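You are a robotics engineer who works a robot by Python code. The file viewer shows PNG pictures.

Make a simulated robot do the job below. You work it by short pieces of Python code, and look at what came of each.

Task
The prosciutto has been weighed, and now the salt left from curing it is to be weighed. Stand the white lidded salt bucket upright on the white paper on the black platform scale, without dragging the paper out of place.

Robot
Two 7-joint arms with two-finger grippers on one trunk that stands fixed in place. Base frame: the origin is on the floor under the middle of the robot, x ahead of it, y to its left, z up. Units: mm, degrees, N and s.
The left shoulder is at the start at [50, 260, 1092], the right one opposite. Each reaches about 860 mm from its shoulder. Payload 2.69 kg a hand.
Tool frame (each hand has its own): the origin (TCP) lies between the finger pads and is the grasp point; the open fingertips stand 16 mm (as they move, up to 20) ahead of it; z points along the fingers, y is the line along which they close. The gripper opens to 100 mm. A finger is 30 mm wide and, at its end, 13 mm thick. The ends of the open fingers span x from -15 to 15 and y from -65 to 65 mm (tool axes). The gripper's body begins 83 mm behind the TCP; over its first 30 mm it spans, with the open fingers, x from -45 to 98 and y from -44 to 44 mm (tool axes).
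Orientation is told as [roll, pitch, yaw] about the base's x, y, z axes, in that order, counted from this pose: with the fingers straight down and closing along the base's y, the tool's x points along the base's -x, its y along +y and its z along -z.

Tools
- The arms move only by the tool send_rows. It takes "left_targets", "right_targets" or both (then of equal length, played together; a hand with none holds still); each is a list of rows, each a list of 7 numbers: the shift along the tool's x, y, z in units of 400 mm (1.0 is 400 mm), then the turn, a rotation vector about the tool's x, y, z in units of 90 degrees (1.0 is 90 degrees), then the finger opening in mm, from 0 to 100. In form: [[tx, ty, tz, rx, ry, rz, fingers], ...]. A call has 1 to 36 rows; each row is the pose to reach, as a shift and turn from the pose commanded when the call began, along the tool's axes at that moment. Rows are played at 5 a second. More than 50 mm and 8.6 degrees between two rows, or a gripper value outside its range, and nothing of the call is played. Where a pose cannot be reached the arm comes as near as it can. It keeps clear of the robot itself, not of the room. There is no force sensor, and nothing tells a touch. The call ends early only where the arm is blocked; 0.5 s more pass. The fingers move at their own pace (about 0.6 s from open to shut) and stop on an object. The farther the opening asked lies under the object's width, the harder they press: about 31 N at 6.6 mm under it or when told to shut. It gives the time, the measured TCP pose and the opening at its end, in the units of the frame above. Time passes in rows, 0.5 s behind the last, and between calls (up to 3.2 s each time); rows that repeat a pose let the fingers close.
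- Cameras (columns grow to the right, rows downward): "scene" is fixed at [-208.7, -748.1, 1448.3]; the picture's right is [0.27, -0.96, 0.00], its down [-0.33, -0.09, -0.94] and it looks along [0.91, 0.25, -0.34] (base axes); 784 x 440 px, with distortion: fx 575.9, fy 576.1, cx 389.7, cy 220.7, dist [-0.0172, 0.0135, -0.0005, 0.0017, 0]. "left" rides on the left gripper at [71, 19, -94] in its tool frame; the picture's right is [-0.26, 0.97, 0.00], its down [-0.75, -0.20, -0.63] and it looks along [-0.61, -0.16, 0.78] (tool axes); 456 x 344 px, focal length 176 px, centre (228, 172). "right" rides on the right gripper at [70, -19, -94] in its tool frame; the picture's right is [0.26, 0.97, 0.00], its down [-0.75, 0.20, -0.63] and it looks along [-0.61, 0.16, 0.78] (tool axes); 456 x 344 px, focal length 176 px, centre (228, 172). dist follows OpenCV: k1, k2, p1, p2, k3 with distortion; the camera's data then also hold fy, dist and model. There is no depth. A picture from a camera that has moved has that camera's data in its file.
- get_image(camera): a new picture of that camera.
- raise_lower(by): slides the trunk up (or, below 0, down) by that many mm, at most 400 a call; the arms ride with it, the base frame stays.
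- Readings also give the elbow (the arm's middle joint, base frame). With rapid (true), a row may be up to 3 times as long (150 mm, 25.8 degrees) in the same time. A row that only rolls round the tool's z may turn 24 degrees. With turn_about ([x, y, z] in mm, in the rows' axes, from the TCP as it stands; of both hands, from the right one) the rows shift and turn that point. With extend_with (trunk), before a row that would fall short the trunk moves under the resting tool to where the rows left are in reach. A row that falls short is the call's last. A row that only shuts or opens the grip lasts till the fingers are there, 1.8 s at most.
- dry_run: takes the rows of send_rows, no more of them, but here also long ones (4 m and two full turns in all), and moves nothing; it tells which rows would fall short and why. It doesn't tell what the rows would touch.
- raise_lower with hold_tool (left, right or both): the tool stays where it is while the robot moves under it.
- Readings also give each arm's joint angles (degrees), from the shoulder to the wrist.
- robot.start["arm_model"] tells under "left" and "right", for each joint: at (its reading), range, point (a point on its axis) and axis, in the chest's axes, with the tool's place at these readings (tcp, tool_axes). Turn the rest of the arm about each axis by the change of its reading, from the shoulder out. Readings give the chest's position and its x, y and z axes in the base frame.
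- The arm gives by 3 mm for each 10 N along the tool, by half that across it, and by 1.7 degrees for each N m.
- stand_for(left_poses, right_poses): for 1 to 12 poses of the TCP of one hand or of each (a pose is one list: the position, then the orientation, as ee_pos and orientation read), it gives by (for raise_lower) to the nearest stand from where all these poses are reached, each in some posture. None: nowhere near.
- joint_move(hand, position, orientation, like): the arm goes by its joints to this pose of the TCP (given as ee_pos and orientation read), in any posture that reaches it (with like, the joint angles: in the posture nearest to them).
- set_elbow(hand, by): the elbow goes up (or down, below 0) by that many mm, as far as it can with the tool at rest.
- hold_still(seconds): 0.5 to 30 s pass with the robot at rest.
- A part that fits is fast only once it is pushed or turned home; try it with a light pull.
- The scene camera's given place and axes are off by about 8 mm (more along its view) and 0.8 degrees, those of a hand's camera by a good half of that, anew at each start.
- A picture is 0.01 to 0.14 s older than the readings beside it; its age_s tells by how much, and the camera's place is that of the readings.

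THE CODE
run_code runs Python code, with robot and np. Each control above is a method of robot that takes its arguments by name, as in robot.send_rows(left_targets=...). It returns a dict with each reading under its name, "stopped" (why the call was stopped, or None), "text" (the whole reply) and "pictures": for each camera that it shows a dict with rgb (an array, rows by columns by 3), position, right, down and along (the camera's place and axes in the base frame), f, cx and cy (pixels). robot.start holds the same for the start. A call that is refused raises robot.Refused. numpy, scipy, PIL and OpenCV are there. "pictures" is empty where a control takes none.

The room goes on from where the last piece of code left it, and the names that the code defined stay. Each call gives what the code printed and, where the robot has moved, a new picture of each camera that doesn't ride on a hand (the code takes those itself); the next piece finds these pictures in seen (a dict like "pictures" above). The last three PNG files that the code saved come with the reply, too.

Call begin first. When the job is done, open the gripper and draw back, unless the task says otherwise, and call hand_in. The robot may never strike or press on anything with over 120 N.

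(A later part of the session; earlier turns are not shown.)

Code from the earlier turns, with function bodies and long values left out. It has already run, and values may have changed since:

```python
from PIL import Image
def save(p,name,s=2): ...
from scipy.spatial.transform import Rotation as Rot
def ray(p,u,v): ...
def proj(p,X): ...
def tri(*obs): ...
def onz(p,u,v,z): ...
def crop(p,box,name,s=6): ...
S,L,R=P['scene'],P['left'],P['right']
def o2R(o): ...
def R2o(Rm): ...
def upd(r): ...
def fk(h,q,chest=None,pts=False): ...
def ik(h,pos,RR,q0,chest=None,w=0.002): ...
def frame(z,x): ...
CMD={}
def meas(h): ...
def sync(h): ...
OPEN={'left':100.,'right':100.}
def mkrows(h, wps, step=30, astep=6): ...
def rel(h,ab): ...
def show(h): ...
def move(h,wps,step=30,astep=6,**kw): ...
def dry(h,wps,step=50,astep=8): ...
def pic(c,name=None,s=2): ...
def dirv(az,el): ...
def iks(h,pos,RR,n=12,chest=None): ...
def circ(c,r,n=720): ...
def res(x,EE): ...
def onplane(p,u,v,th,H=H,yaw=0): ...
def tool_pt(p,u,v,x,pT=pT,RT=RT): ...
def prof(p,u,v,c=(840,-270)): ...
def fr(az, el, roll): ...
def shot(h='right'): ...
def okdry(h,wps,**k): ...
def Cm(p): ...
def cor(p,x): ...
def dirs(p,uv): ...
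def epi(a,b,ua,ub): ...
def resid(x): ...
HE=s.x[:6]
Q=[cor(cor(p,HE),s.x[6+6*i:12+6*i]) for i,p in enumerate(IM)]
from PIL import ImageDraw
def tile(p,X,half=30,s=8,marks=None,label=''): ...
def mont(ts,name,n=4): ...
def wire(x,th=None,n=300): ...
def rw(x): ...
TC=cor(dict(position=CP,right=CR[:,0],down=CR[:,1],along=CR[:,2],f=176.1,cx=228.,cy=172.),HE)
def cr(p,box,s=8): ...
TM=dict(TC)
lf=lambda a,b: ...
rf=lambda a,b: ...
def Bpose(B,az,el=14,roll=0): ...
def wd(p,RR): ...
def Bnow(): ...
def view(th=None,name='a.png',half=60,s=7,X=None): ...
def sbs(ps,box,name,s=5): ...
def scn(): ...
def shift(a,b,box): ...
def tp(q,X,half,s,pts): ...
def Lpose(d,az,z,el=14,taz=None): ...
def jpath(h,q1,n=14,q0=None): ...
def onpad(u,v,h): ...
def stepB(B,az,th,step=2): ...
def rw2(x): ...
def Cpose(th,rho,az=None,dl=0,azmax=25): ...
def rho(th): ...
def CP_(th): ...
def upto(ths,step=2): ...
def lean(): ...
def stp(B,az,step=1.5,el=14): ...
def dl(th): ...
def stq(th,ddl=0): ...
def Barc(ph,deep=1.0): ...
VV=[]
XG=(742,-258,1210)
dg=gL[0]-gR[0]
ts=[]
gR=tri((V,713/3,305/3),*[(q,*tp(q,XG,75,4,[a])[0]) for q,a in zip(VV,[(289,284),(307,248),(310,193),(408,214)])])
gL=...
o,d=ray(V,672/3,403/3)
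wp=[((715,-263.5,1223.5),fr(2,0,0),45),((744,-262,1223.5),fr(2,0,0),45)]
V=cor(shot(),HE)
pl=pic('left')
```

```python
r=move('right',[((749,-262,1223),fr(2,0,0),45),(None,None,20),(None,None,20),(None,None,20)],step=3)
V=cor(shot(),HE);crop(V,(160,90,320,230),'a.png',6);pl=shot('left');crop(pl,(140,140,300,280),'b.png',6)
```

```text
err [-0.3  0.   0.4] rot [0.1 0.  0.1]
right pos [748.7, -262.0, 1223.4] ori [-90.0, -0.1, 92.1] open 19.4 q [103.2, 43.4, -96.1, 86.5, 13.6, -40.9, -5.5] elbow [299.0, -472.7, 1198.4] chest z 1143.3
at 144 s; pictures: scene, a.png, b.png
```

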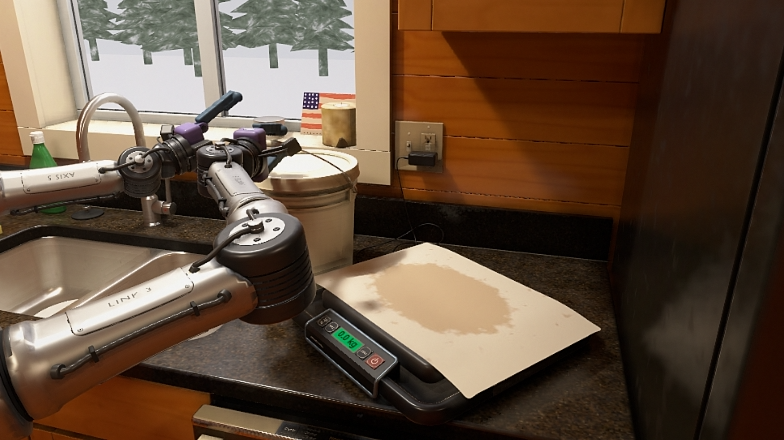

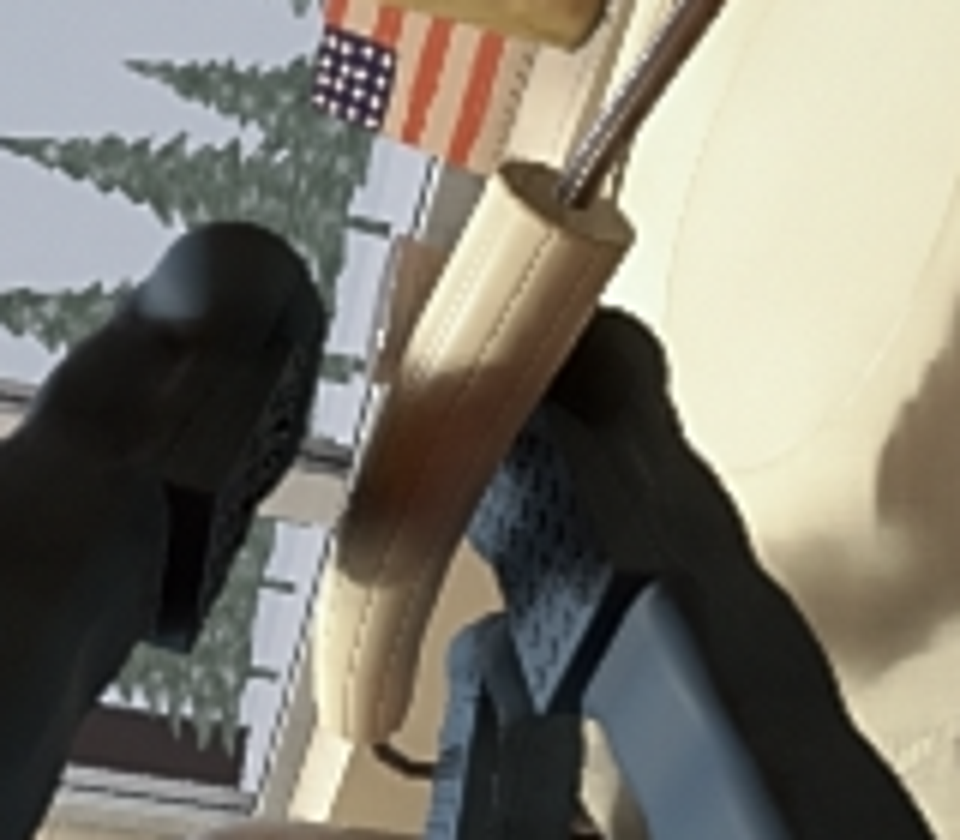

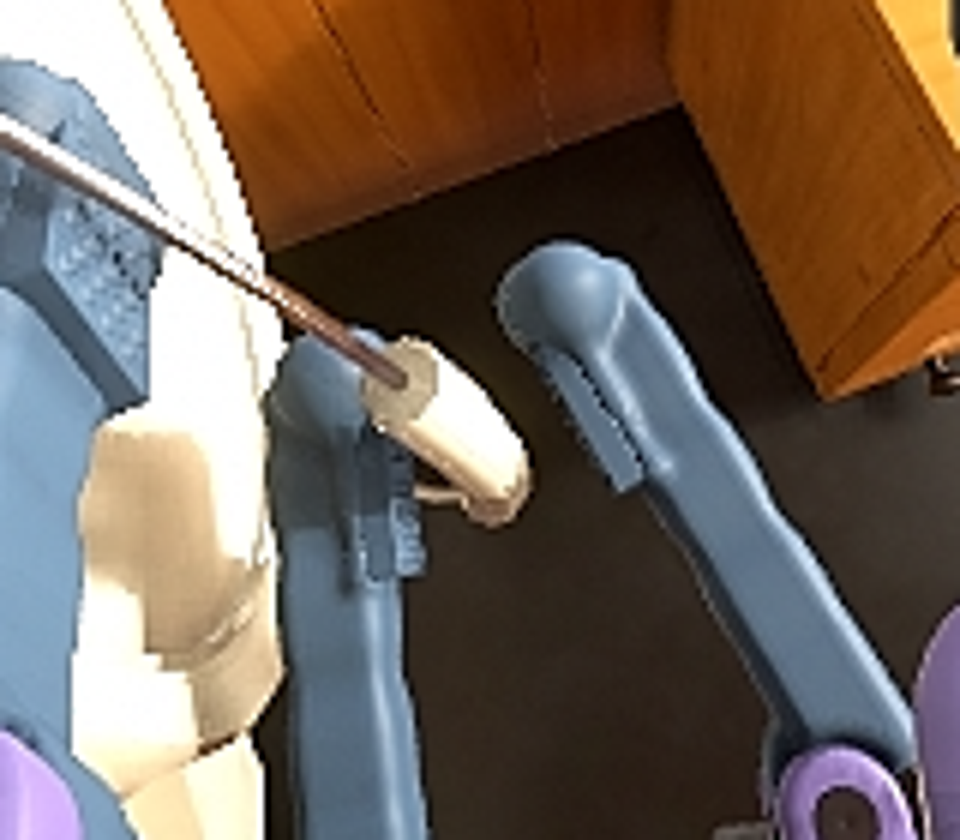

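```python
print('pad rear',tri((TM,160+215/6,90+490/6),(TC,160+612/6,90+565/6)))
HC=np.array([832,-270,1116.]);YW=-5.3;RB=140.6
def Gpose(th,el,az,gt):
    G=HC+RB*dirv(YW,th);RR=fr(az,el,0);return G-RR@np.array(gt),RR
p,RR=meas('right');print('grip in tool',RR.T@(HC+RB*dirv(YW,130.8)-p))
wp=[(*Gpose(130.8,2,2,(0,7,-8.5)),None),(*Gpose(125,5,1,(0,7.5,-7.5)),None),(*Gpose(120,9,0,(0,7.5,-6.5)),None)]
if okdry('right',wp): r=move('right',wp,step=4,astep=1.5)
V=cor(shot(),HE);crop(V,(160,90,320,230),'a.png',6);pl=shot('left');crop(pl,(140,100,300,240),'b.png',6)
```

```text
pad rear (array([  9.8,  18.3, -20.1]), [0.0, 0.0])
grip in tool [-0.783836    0.9678647  -8.15485327]
err [ 1.9  0.4 -1.4] rot [-0.3  0.1 -0.1]
right pos [769.1, -263.1, 1244.8] ori [-98.9, 0.3, 89.9] open 19.4 q [98.6, 40.1, -91.4, 81.0, -1.9, -41.0, 2.2] elbow [310.5, -459.0, 1182.3] chest z 1143.3
at 146 s; pictures: scene, a.png, b.png
```

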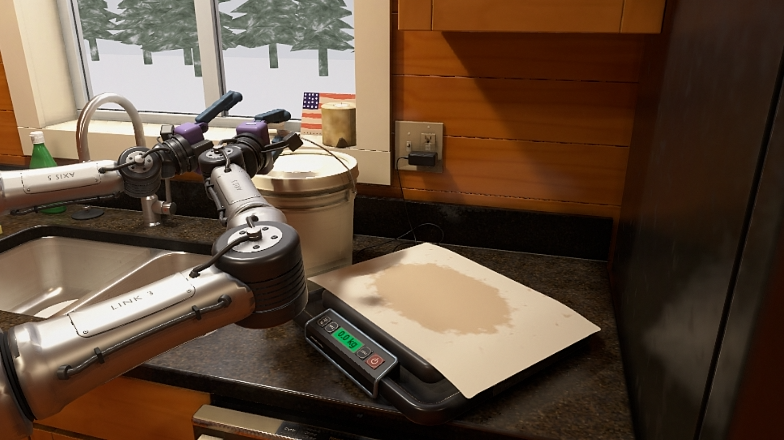

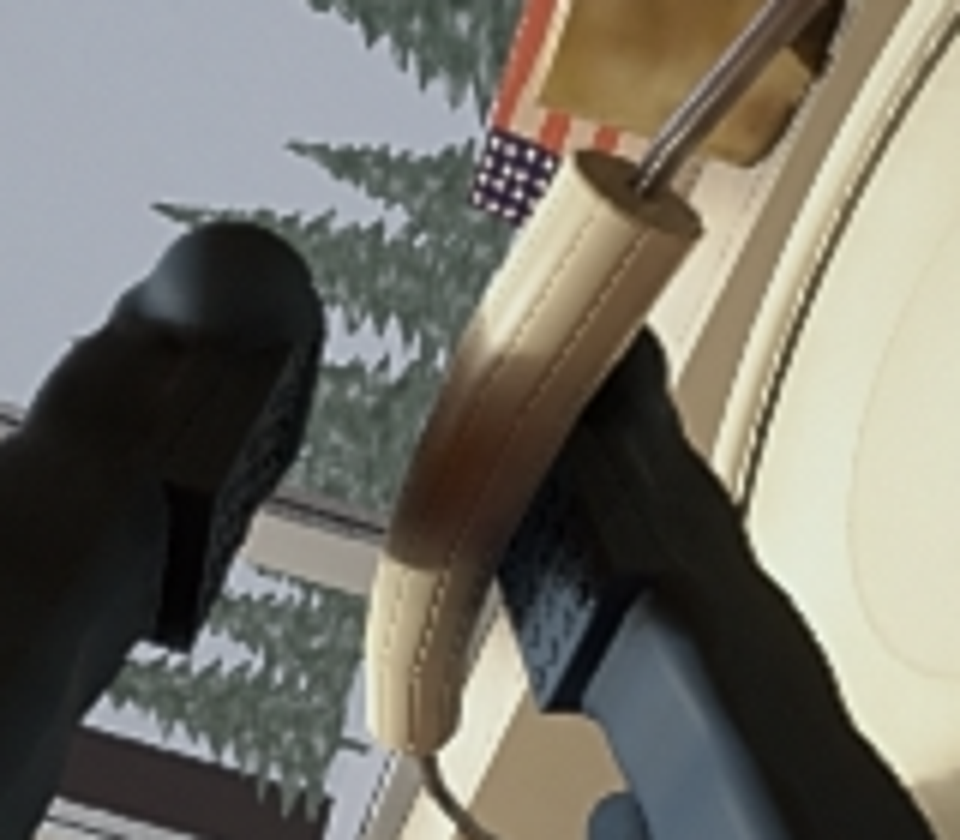

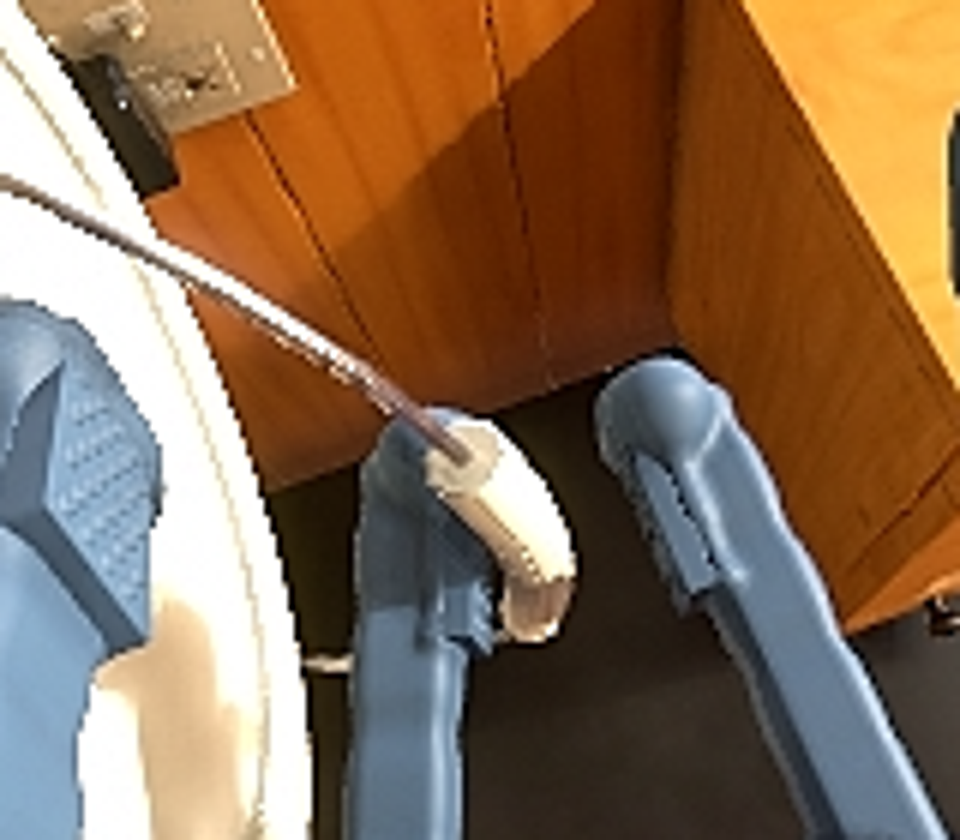

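```python
wp=[(*Lpose(800,-30,1192),None),(*Lpose(740,-25,1200,el=12,taz=-32),None)]
if okdry('left',wp): r=move('left',wp,step=15,astep=3)
wp=[(*Gpose(115,12,-2,(0,7.5,-6.5)),None),(*Gpose(111,14,-4,(0,7.5,-6)),None),(*Gpose(107,16,-5,(0,7.5,-5.5)),None)]
if okdry('right',wp): r=move('right',wp,step=4,astep=1.5)
V=cor(shot(),HE);crop(V,(160,90,320,230),'a.png',6);pl=pic('left')
def grip_tool(V,pts):
    # right end and left end of the sleeve, assumed 80.5 apart and square to the tool
    out=[]
    for (u,v),x in zip(pts,(40,-40.5)):
        o,d=ray(TC,u,v);out.append((o+d*(x-o[0])/d[0]).round(1))
    return out
```

```text
err [-0.6 -1.7 -0. ] rot [-0.  -0.2 -0.1]
left pos [702.5, -44.0, 1256.4] ori [102.2, 0.1, -122.1] open 100.1 q [107.9, 15.7, -104.4, 79.1, -13.6, -33.1, 30.5] elbow [357.6, 329.7, 1235.5] chest z 1143.3
err [-0.5 -0.3 -0.3] rot [0.  0.1 0.1]
right pos [793.8, -266.8, 1258.9] ori [-105.9, 0.0, 85.1] open 19.4 q [95.1, 34.2, -88.2, 71.6, -14.6, -42.9, 8.7] elbow [330.5, -428.7, 1168.9] chest z 1143.3
at 151 s; pictures: scene, a.png, left.png
```

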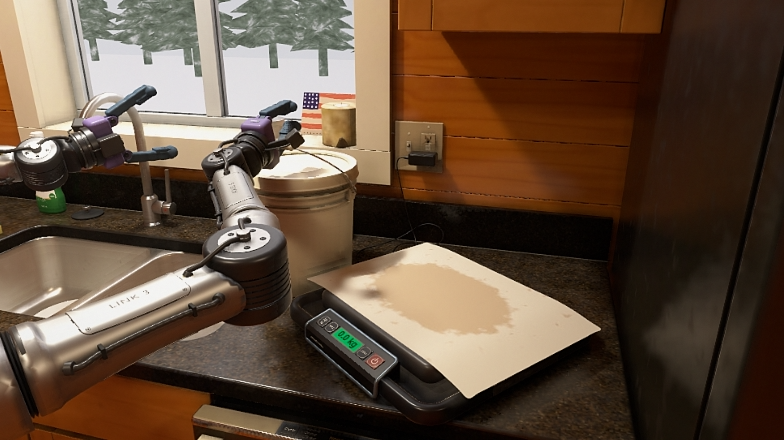

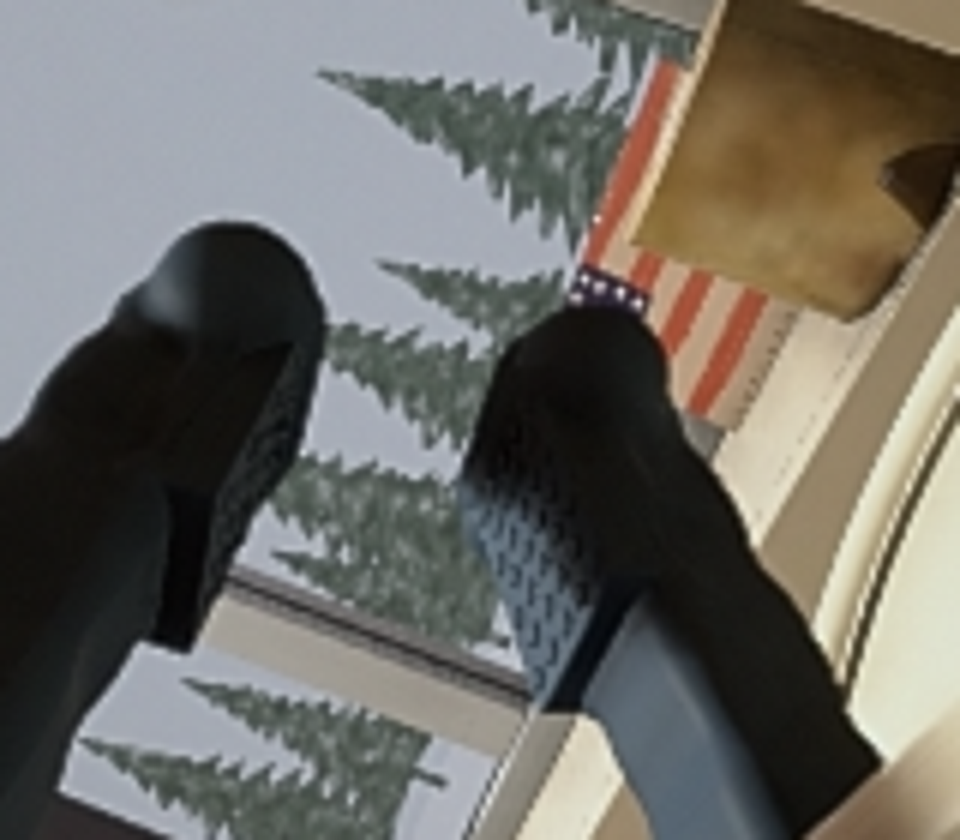

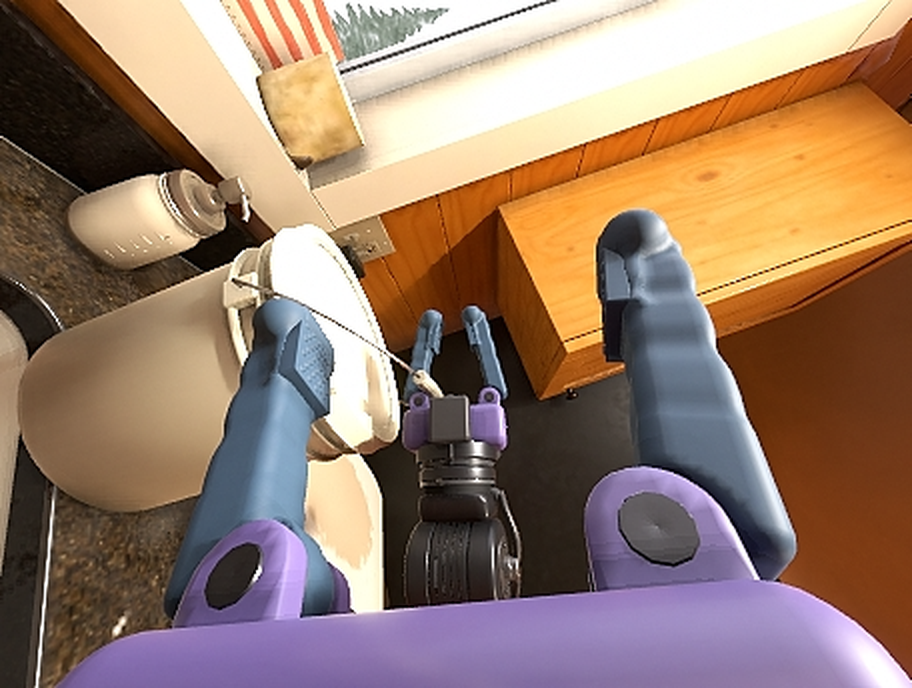

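```python
save(V,'right.png',3);pl=shot('left');crop(pl,(170,130,280,240),'b.png',8)
```

```text
at 151 s; pictures: right.png, b.png
```

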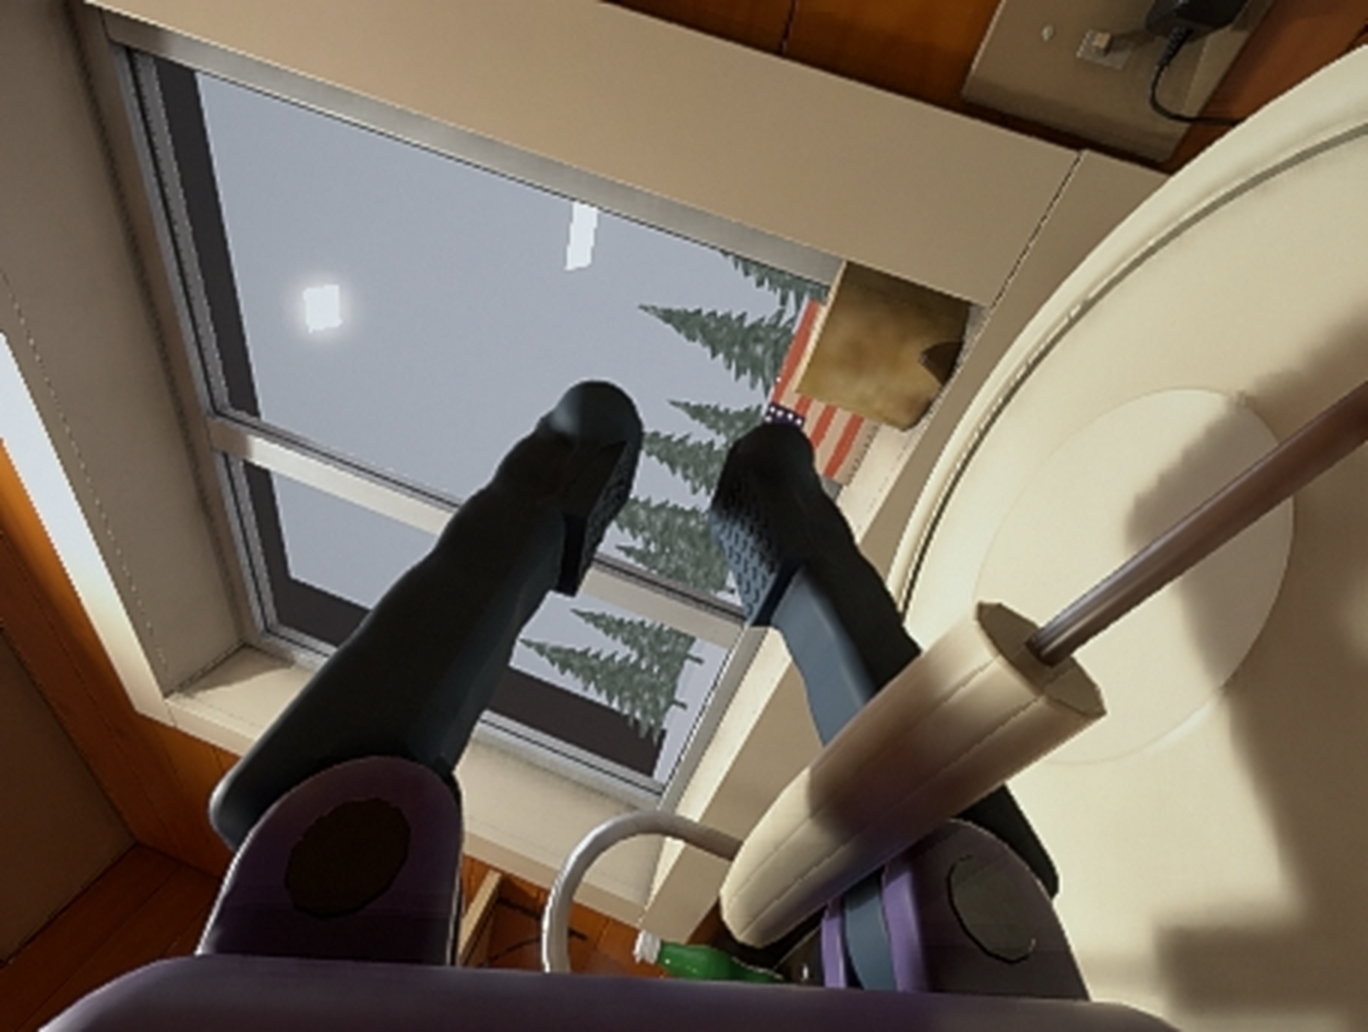

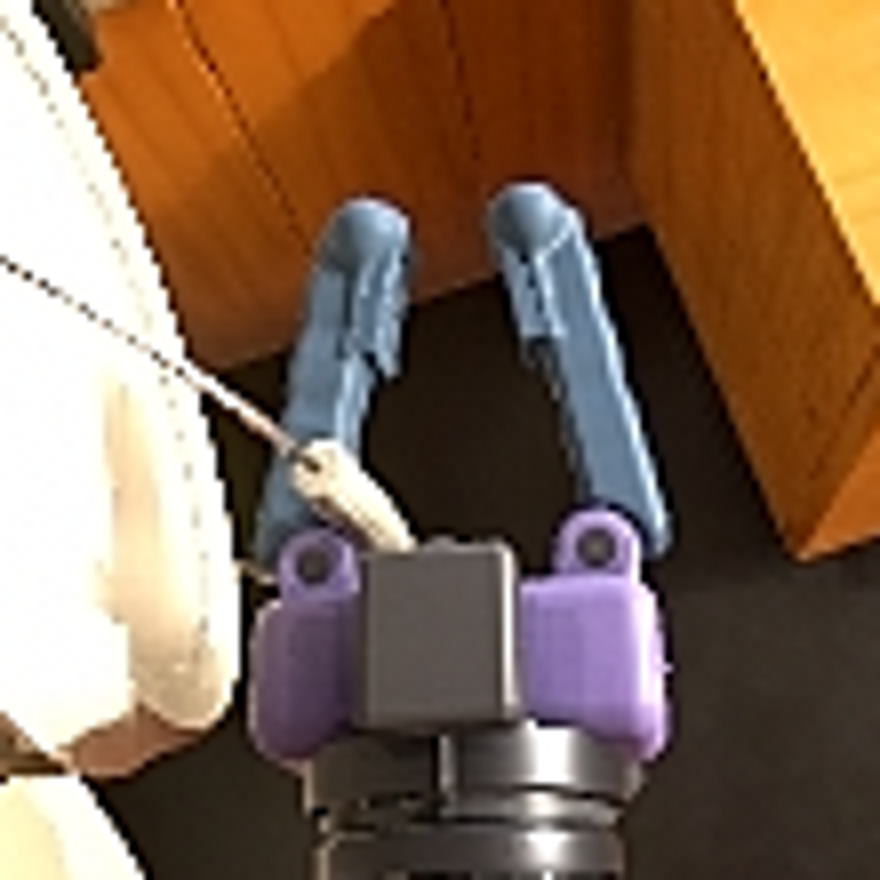

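```python
p,RR=meas('right');print('grip',tri((V,1040/3,650/3),(pl,170+0,130+0))[0] if False else grip_tool(V,[(1040/3,650/3),(745/3,915/3)]))
GT=np.array([0,18,-66.]);print((p+RR@GT).round(1))
th0=132
wp=[(*Gpose(127,14,-2,GT),19),(*Gpose(122,12,2,GT),0),(None,None,0),(None,None,0)]
if okdry('right',wp): r=move('right',wp,step=4,astep=1.5)
V=cor(shot(),HE);save(V,'right.png',3);pl=shot('left');crop(pl,(160,120,270,230),'b.png',8)
```

```text
grip [array([ 40. ,  23.7, -62.7]), array([-40.5,  22.8, -62.6])]
[ 735.5 -261.8 1223.5]
err [-0.1  0.8 -1. ] rot [-0.2  0.1  0.1]
right pos [818.5, -260.2, 1265.6] ori [-101.9, 0.2, 92.1] open 0.0 q [98.1, 32.0, -90.3, 63.4, -8.3, -29.8, 7.5] elbow [339.7, -417.2, 1182.6] chest z 1142.9
at 153 s; pictures: scene, right.png, b.png
```

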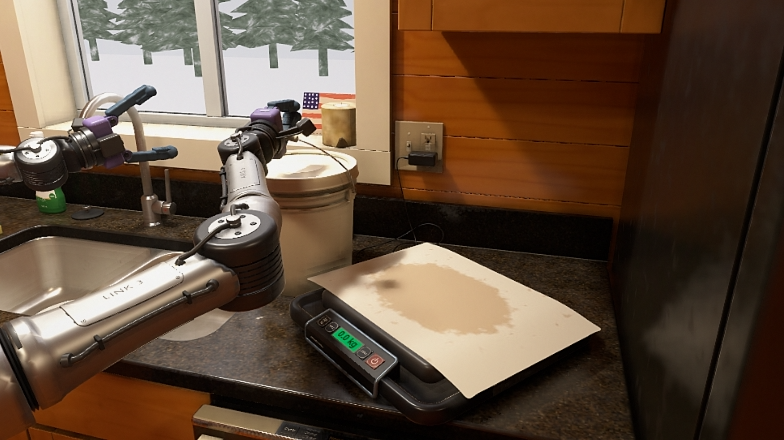

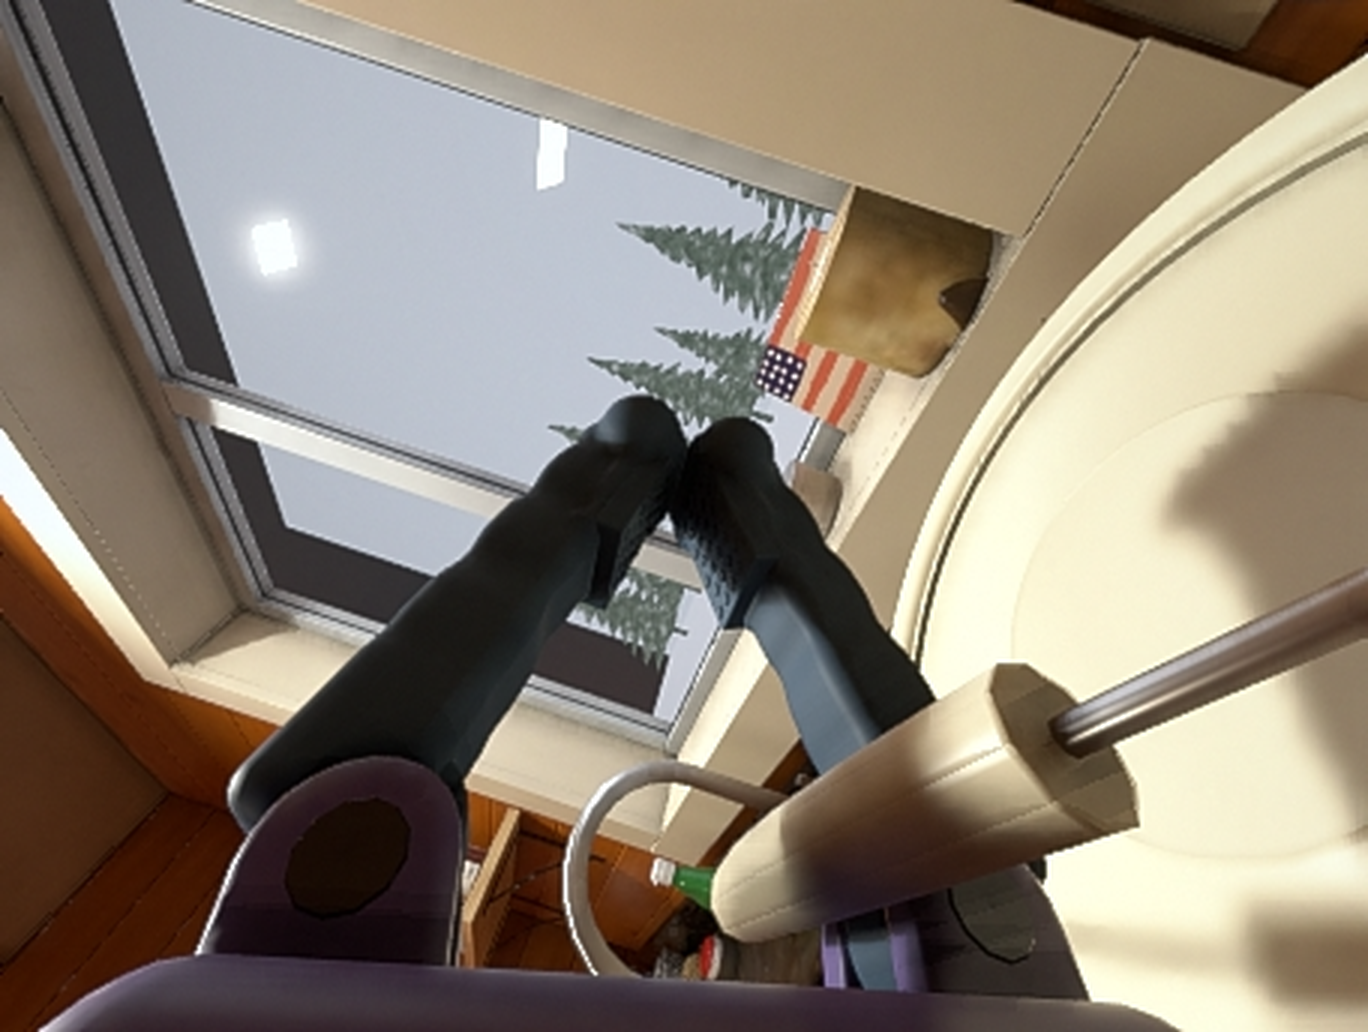

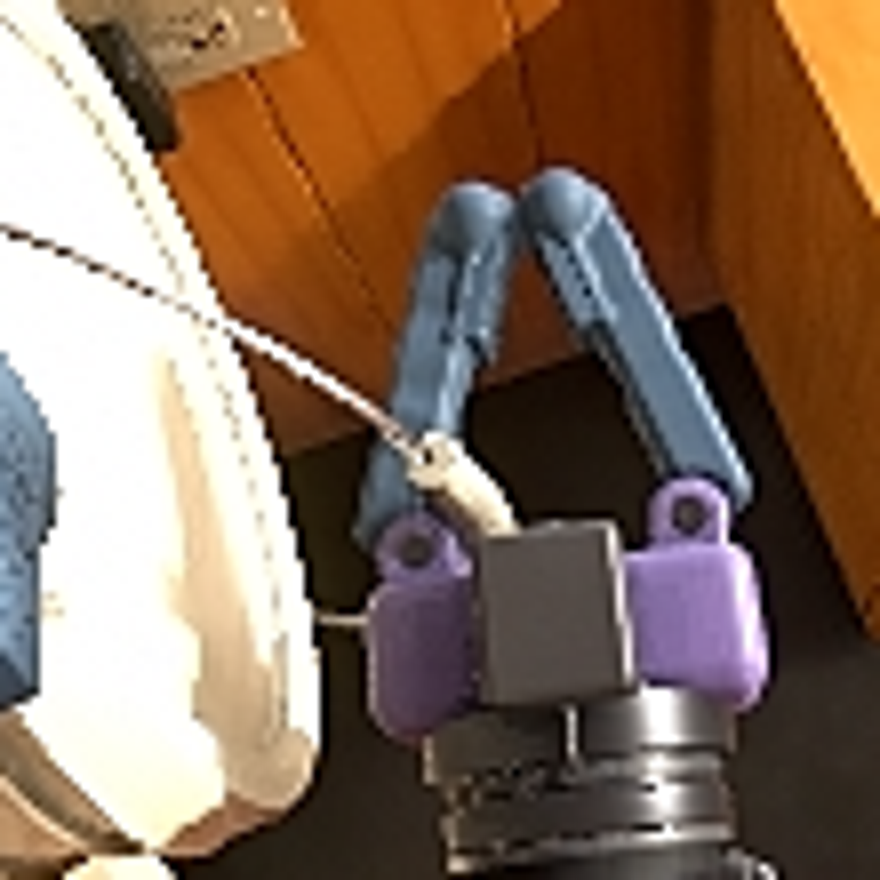

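```python
print(grip_tool(V,[(1065/3,738/3),(735/3,905/3)]))
print('cab corner',tri((S,399,29),(pl,537/2,342/2)),'door low',tri((S,661,33),(pl,539/2,399/2)))
r=upd(robot.raise_lower(by=115,hold_tool='both'));print(r['text'])
for h in ('left','right'):
    p,Rm=meas(h);print(h,(p-CMD[h][0]).round(1),np.degrees(Rot.from_matrix(Rm@CMD[h][1].T).as_rotvec()).round(1))
pl=pic('left')
```

```text
[array([ 40. ,  20.7, -71.2]), array([-40.5,  21. , -61.2])]
cab corner (array([ 822.4, -483.9, 1402.2]), [19.2, 19.2]) door low (array([ 791.6, -900.8, 1420.2]), [1.3, 1.3])
clock: 155.3
left_ee_pos: [701.7, -44.8, 1255.0]
left_orientation: [102.0, -0.2, -122.0]
left_opening: 100.1
left_joint angles: [94.4, 15.8, -104.4, 79.8, -30.5, -38.9, 37.3]
left_elbow: [371.6, 332.9, 1278.5]
right_ee_pos: [818.5, -260.6, 1265.3]
right_orientation: [-102.0, 0.2, 92.0]
right_opening: 0.0
right_joint angles: [84.2, 32.7, -85.9, 65.0, -29.6, -32.8, 21.6]
right_elbow: [336.0, -420.9, 1229.5]
trunk travel left (down, up): [-316.0, 6.0]
chest position: [-0.7, 1.4, 1258.1]
chest axes: [[1.0, 0.0, 0.0001], [0.0, 1.0, 0.0], [-0.0001, 0.0, 1.0]]
left [-1.4 -2.5 -1.4] [-0.2  0.1  0. ]
right [-0.1  0.4 -1.3] [-0.2 -0.  -0. ]
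at 155 s; pictures: scene, left.png
```

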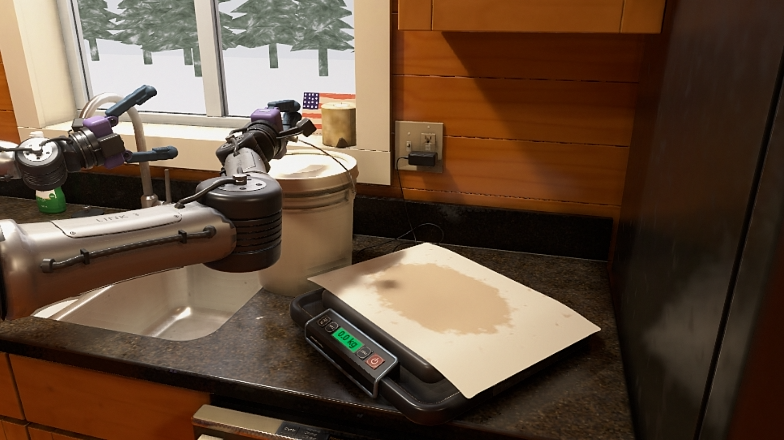

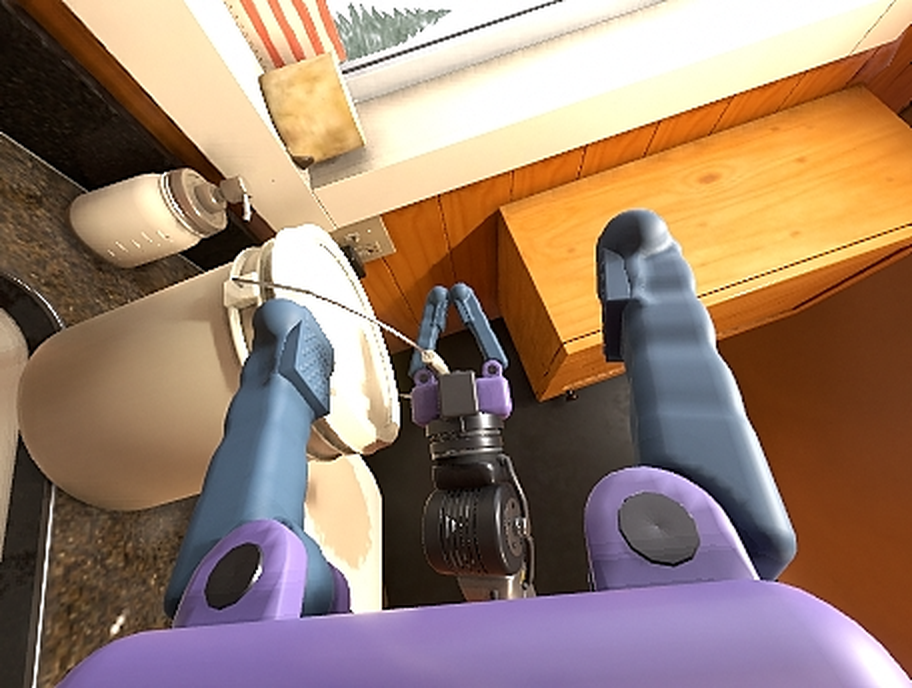

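```python
GT=np.array([0,14.5,-77.])
wp=[(*Gpose(th,12,az,GT),0) for th,az in ((118,0),(112,-3),(106,-5),(101,-5),(97,-5))]
print([round(wd(p,RR),1) for p,RR,_ in wp])
pl0=shot('left');sc0=scn()
if okdry('right',wp): r=move('right',wp,step=4,astep=1.5)
V=cor(shot(),HE);save(V,'right.png',2);pl=shot('left');crop(pl,(160,100,280,220),'b.png',7)
print(shift(pl0,pl,(5,120,110,260)))
```

```text
[np.float64(589.6), np.float64(602.7), np.float64(616.7), np.float64(628.5), np.float64(638.1)]
err [-0.7 -0.4 -0.6] rot [-0.  -0.1  0. ]
right pos [886.3, -275.1, 1285.1] ori [-102.1, 0.0, 85.0] open 0.0 q [86.8, 14.8, -83.5, 30.7, -37.2, -23.7, 28.5] elbow [373.2, -323.7, 1243.4] chest z 1258.1
(array([-0.18, -0.01], dtype=float32), 0.997)
at 160 s; pictures: scene, right.png, b.png
```

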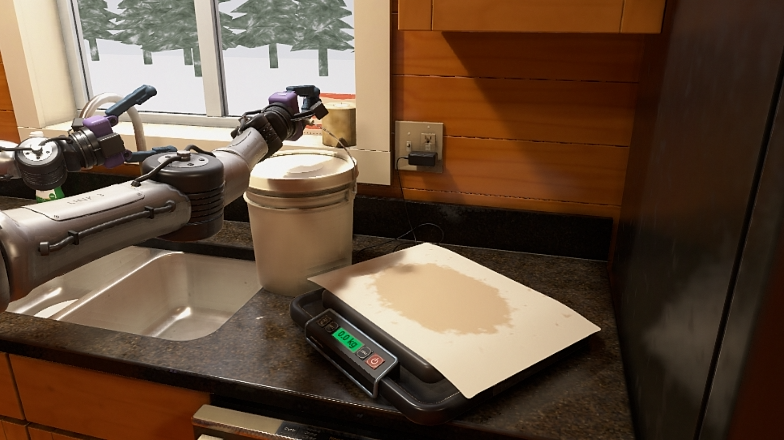

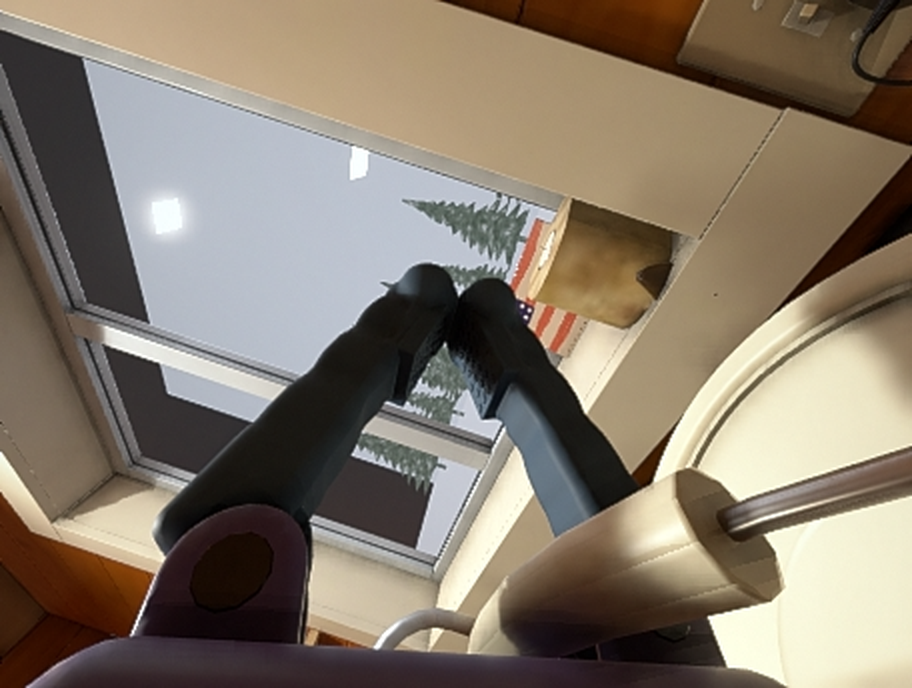

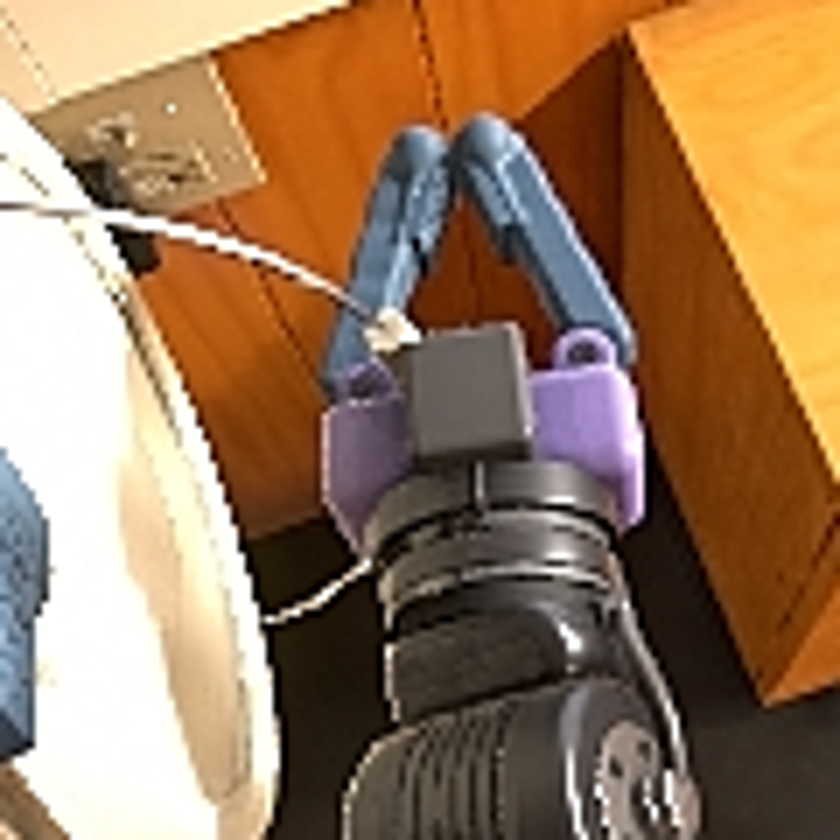

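```python
def Gw(G,az=-5,el=12,gt=(0,14.5,-76)):
    RR=fr(az,el,0);return np.array(G,float)-RR@np.array(gt,float),RR,0
print(grip_tool(V,[(733/2,520/2),(480/2,640/2)]))
wp=[Gw((824,-268.5,1256.5)),Gw((824,-266,1261)),Gw((823,-264,1271))]
print([round(wd(p,RR),1) for p,RR,_ in wp])
full=wp+[Gw((820,-263,1316)),Gw((808,-263,1341))]
print([round(wd(p,RR),1) for p,RR,_ in full])
if okdry('right',full): r=move('right',wp,step=1.2,astep=1.5)
r=upd(robot.hold_still(seconds=1.5));show('right')
pl=pic('left');V=pic('right')
```

```text
[array([ 40. ,  21.6, -74.2]), array([-40.5,  17.7, -69.2])]
[np.float64(646.1), np.float64(646.0), np.float64(644.9)]
[np.float64(646.1), np.float64(646.0), np.float64(644.9), np.float64(643.5), np.float64(633.8)]
err [ 0.6  0.5 -2.1] rot [-0.  -0.5  0.1]
right pos [894.7, -269.7, 1298.9] ori [-102.5, 0.0, 85.1] open 0.0 q [88.2, 11.2, -83.0, 24.3, -40.5, -21.1, 31.6] elbow [374.6, -307.5, 1249.4] chest z 1258.8
right pos [894.7, -270.0, 1298.9] ori [-102.5, 0.0, 85.1] open 0.0 q [88.2, 11.2, -83.0, 24.3, -40.6, -21.1, 31.6] elbow [374.6, -307.5, 1249.4] chest z 1258.8
at 166 s; pictures: scene, left.png, right.png
```

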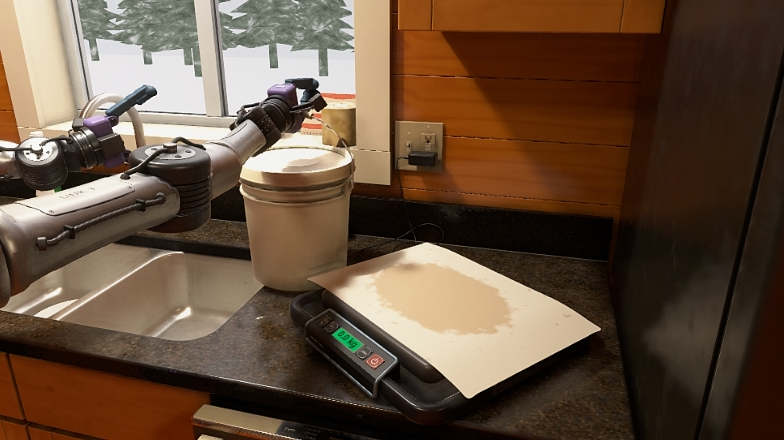

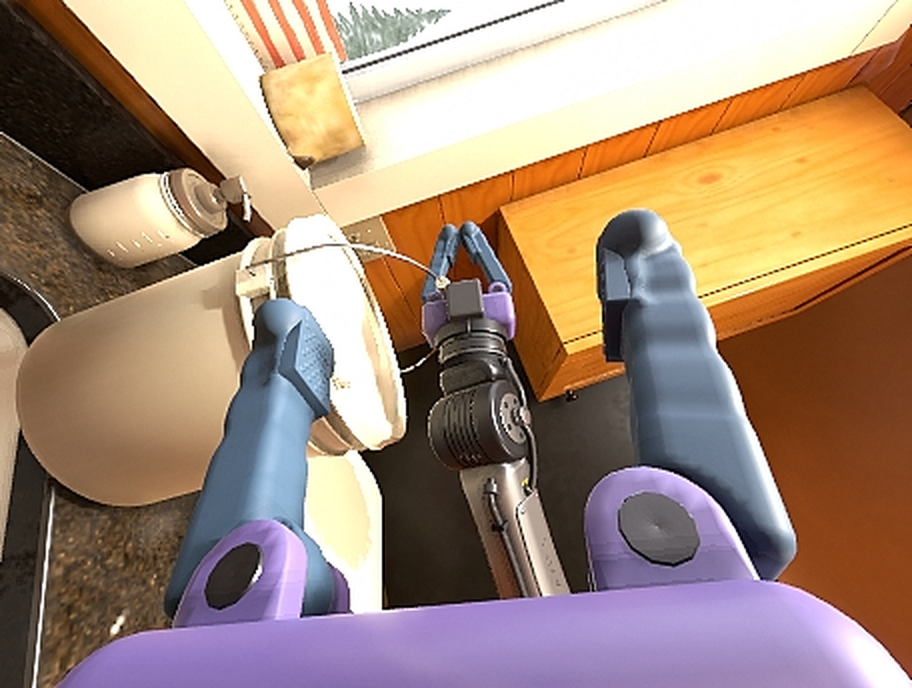

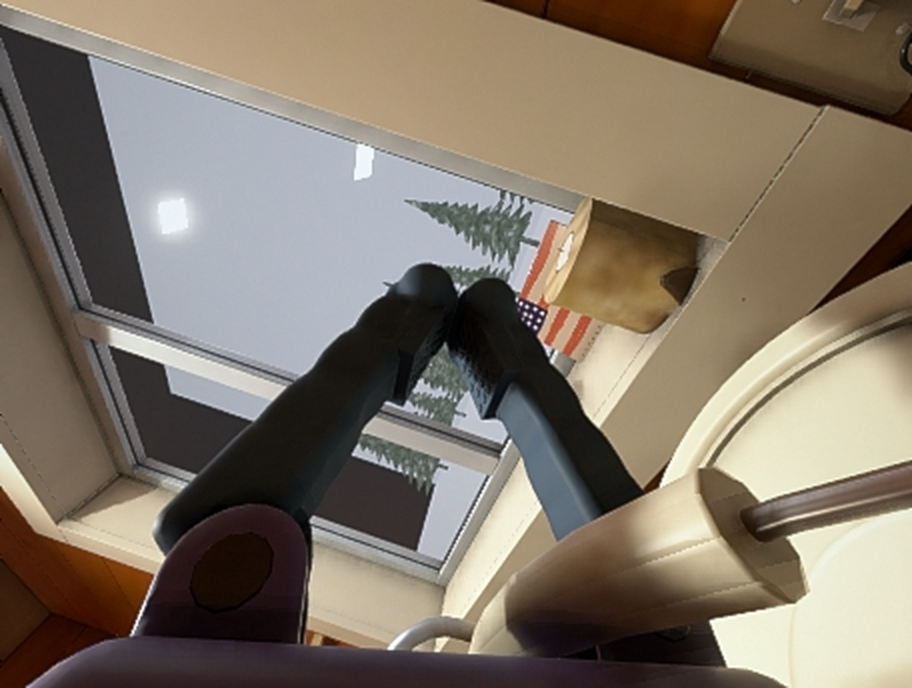

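```python
wp=[Gw((822,-263,1300)),Gw((820,-263,1325)),Gw((814,-263,1345))]
if okdry('right',wp): r=move('right',wp,step=4,astep=1.5)
r=upd(robot.hold_still(seconds=1));sc=scn()
crop(sc,(200,60,420,320),'a.png',4);pl=pic('left')
print('paper corners',[shift(S,sc,b) for b in ((580,315,615,345),(450,380,490,410))])
```

```text
err [-1.1 -1.2 -1.2] rot [-0.  -0.5  0. ]
right pos [884.0, -270.4, 1373.8] ori [-102.5, 0.0, 85.0] open 0.0 q [94.4, 13.5, -82.0, 29.3, -19.9, -20.7, 10.3] elbow [372.7, -318.3, 1285.2] chest z 1258.8
paper corners [(array([-0.03,  0.03], dtype=float32), 1.0), (array([0.02, 0.01], dtype=float32), 1.0)]
at 172 s; pictures: scene, a.png, left.png
```

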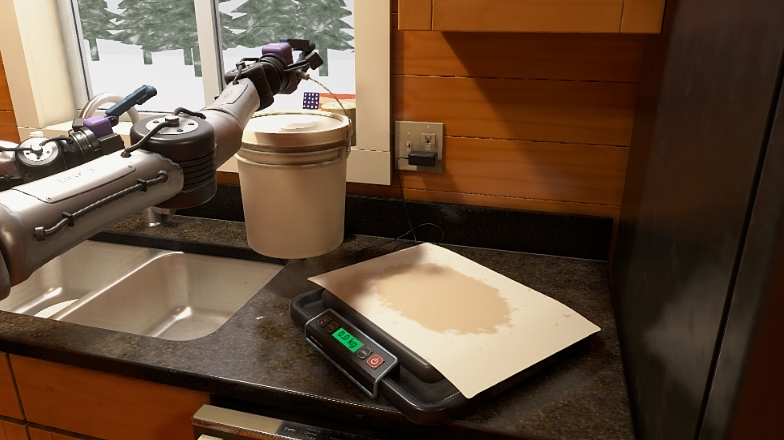

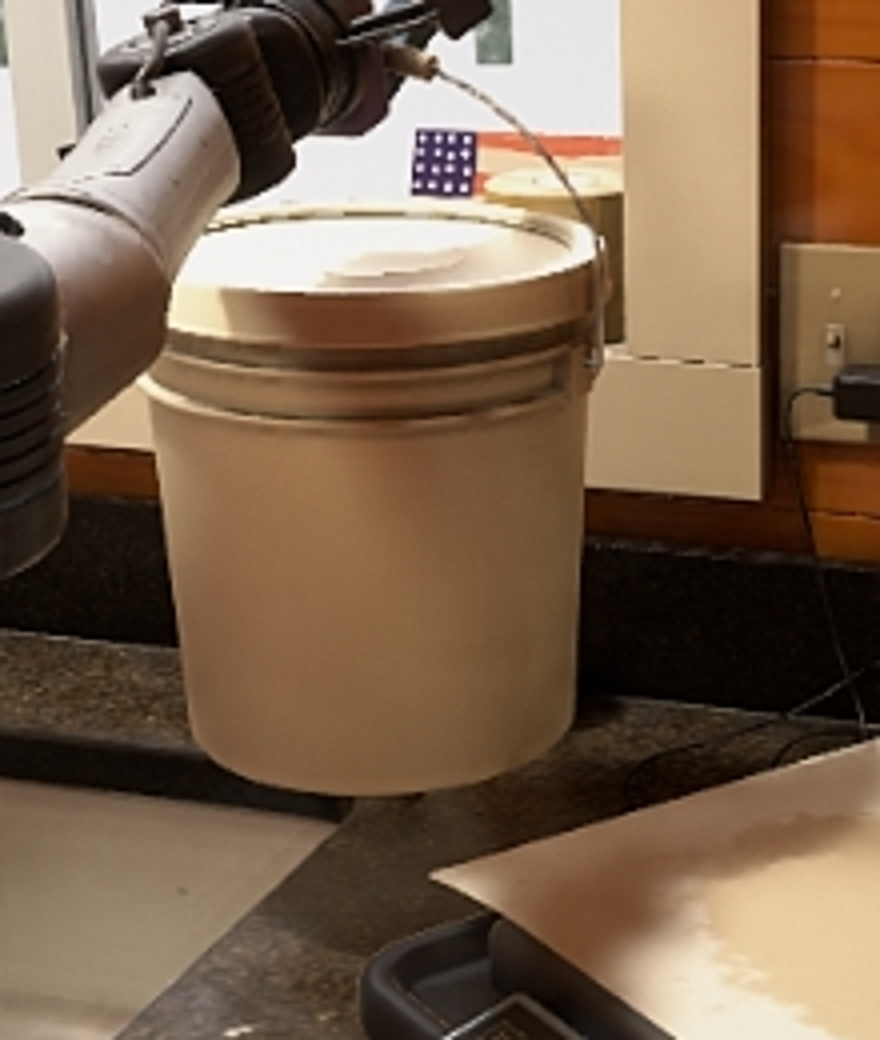

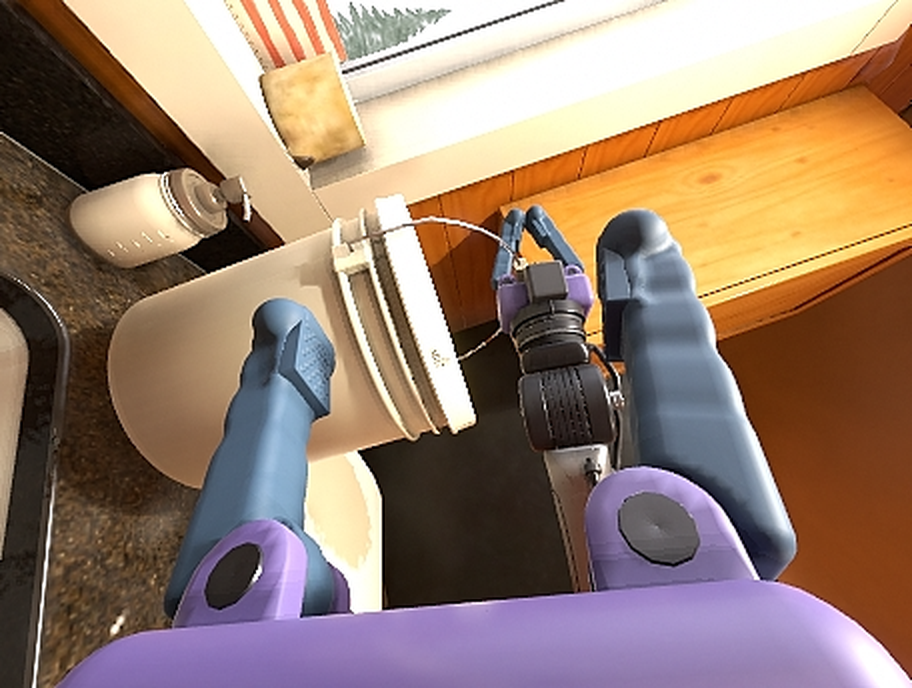

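```python
print('platform',onz(S,324,291,955),onz(S,440,376,955))
def play(h,ab):
    r=upd(robot.send_rows(**{h+'_targets':rel(h,ab)}));CMD[h]=ab[-1][:2];OPEN[h]=ab[-1][2]
    if r['stopped'] or 'short' in r['text'] or 'out of reach' in r['text']: print(r['text'])
    p,Rm=meas(h);print('err',(p-CMD[h][0]).round(1));show(h)
A=np.array([814,-263,1345.]);Mid=np.array([720,-340,1345.]);Bq=np.array([707,-590,1340.])
ab=[]
for t in np.linspace(0,1,37)[1:]:
    s=t*t*t*(10-15*t+6*t*t)
    ab.append(Gw((1-s)**2*A+2*s*(1-s)*Mid+s*s*Bq,az=-5-13*s))
t=robot.dry_run(right_targets=rel('right',ab))['text'];print(t)
if 'every row' in t: play('right',ab)
r=upd(robot.hold_still(seconds=2));sc=scn();save(sc,'a.png',2);pl=pic('left')
```

```text
platform [ 696.8 -369.2  955. ] [ 489.4 -630.2  955. ]
every row is in reach
err [ 0.1 -1.  -1.8]
right pos [774.9, -613.0, 1368.2] ori [-102.6, 0.1, 72.2] open 0.0 q [91.2, 51.5, -77.5, 47.6, -19.6, -13.1, 8.3] elbow [269.2, -506.2, 1272.0] chest z 1261.6
at 181 s; pictures: scene, a.png, left.png
```

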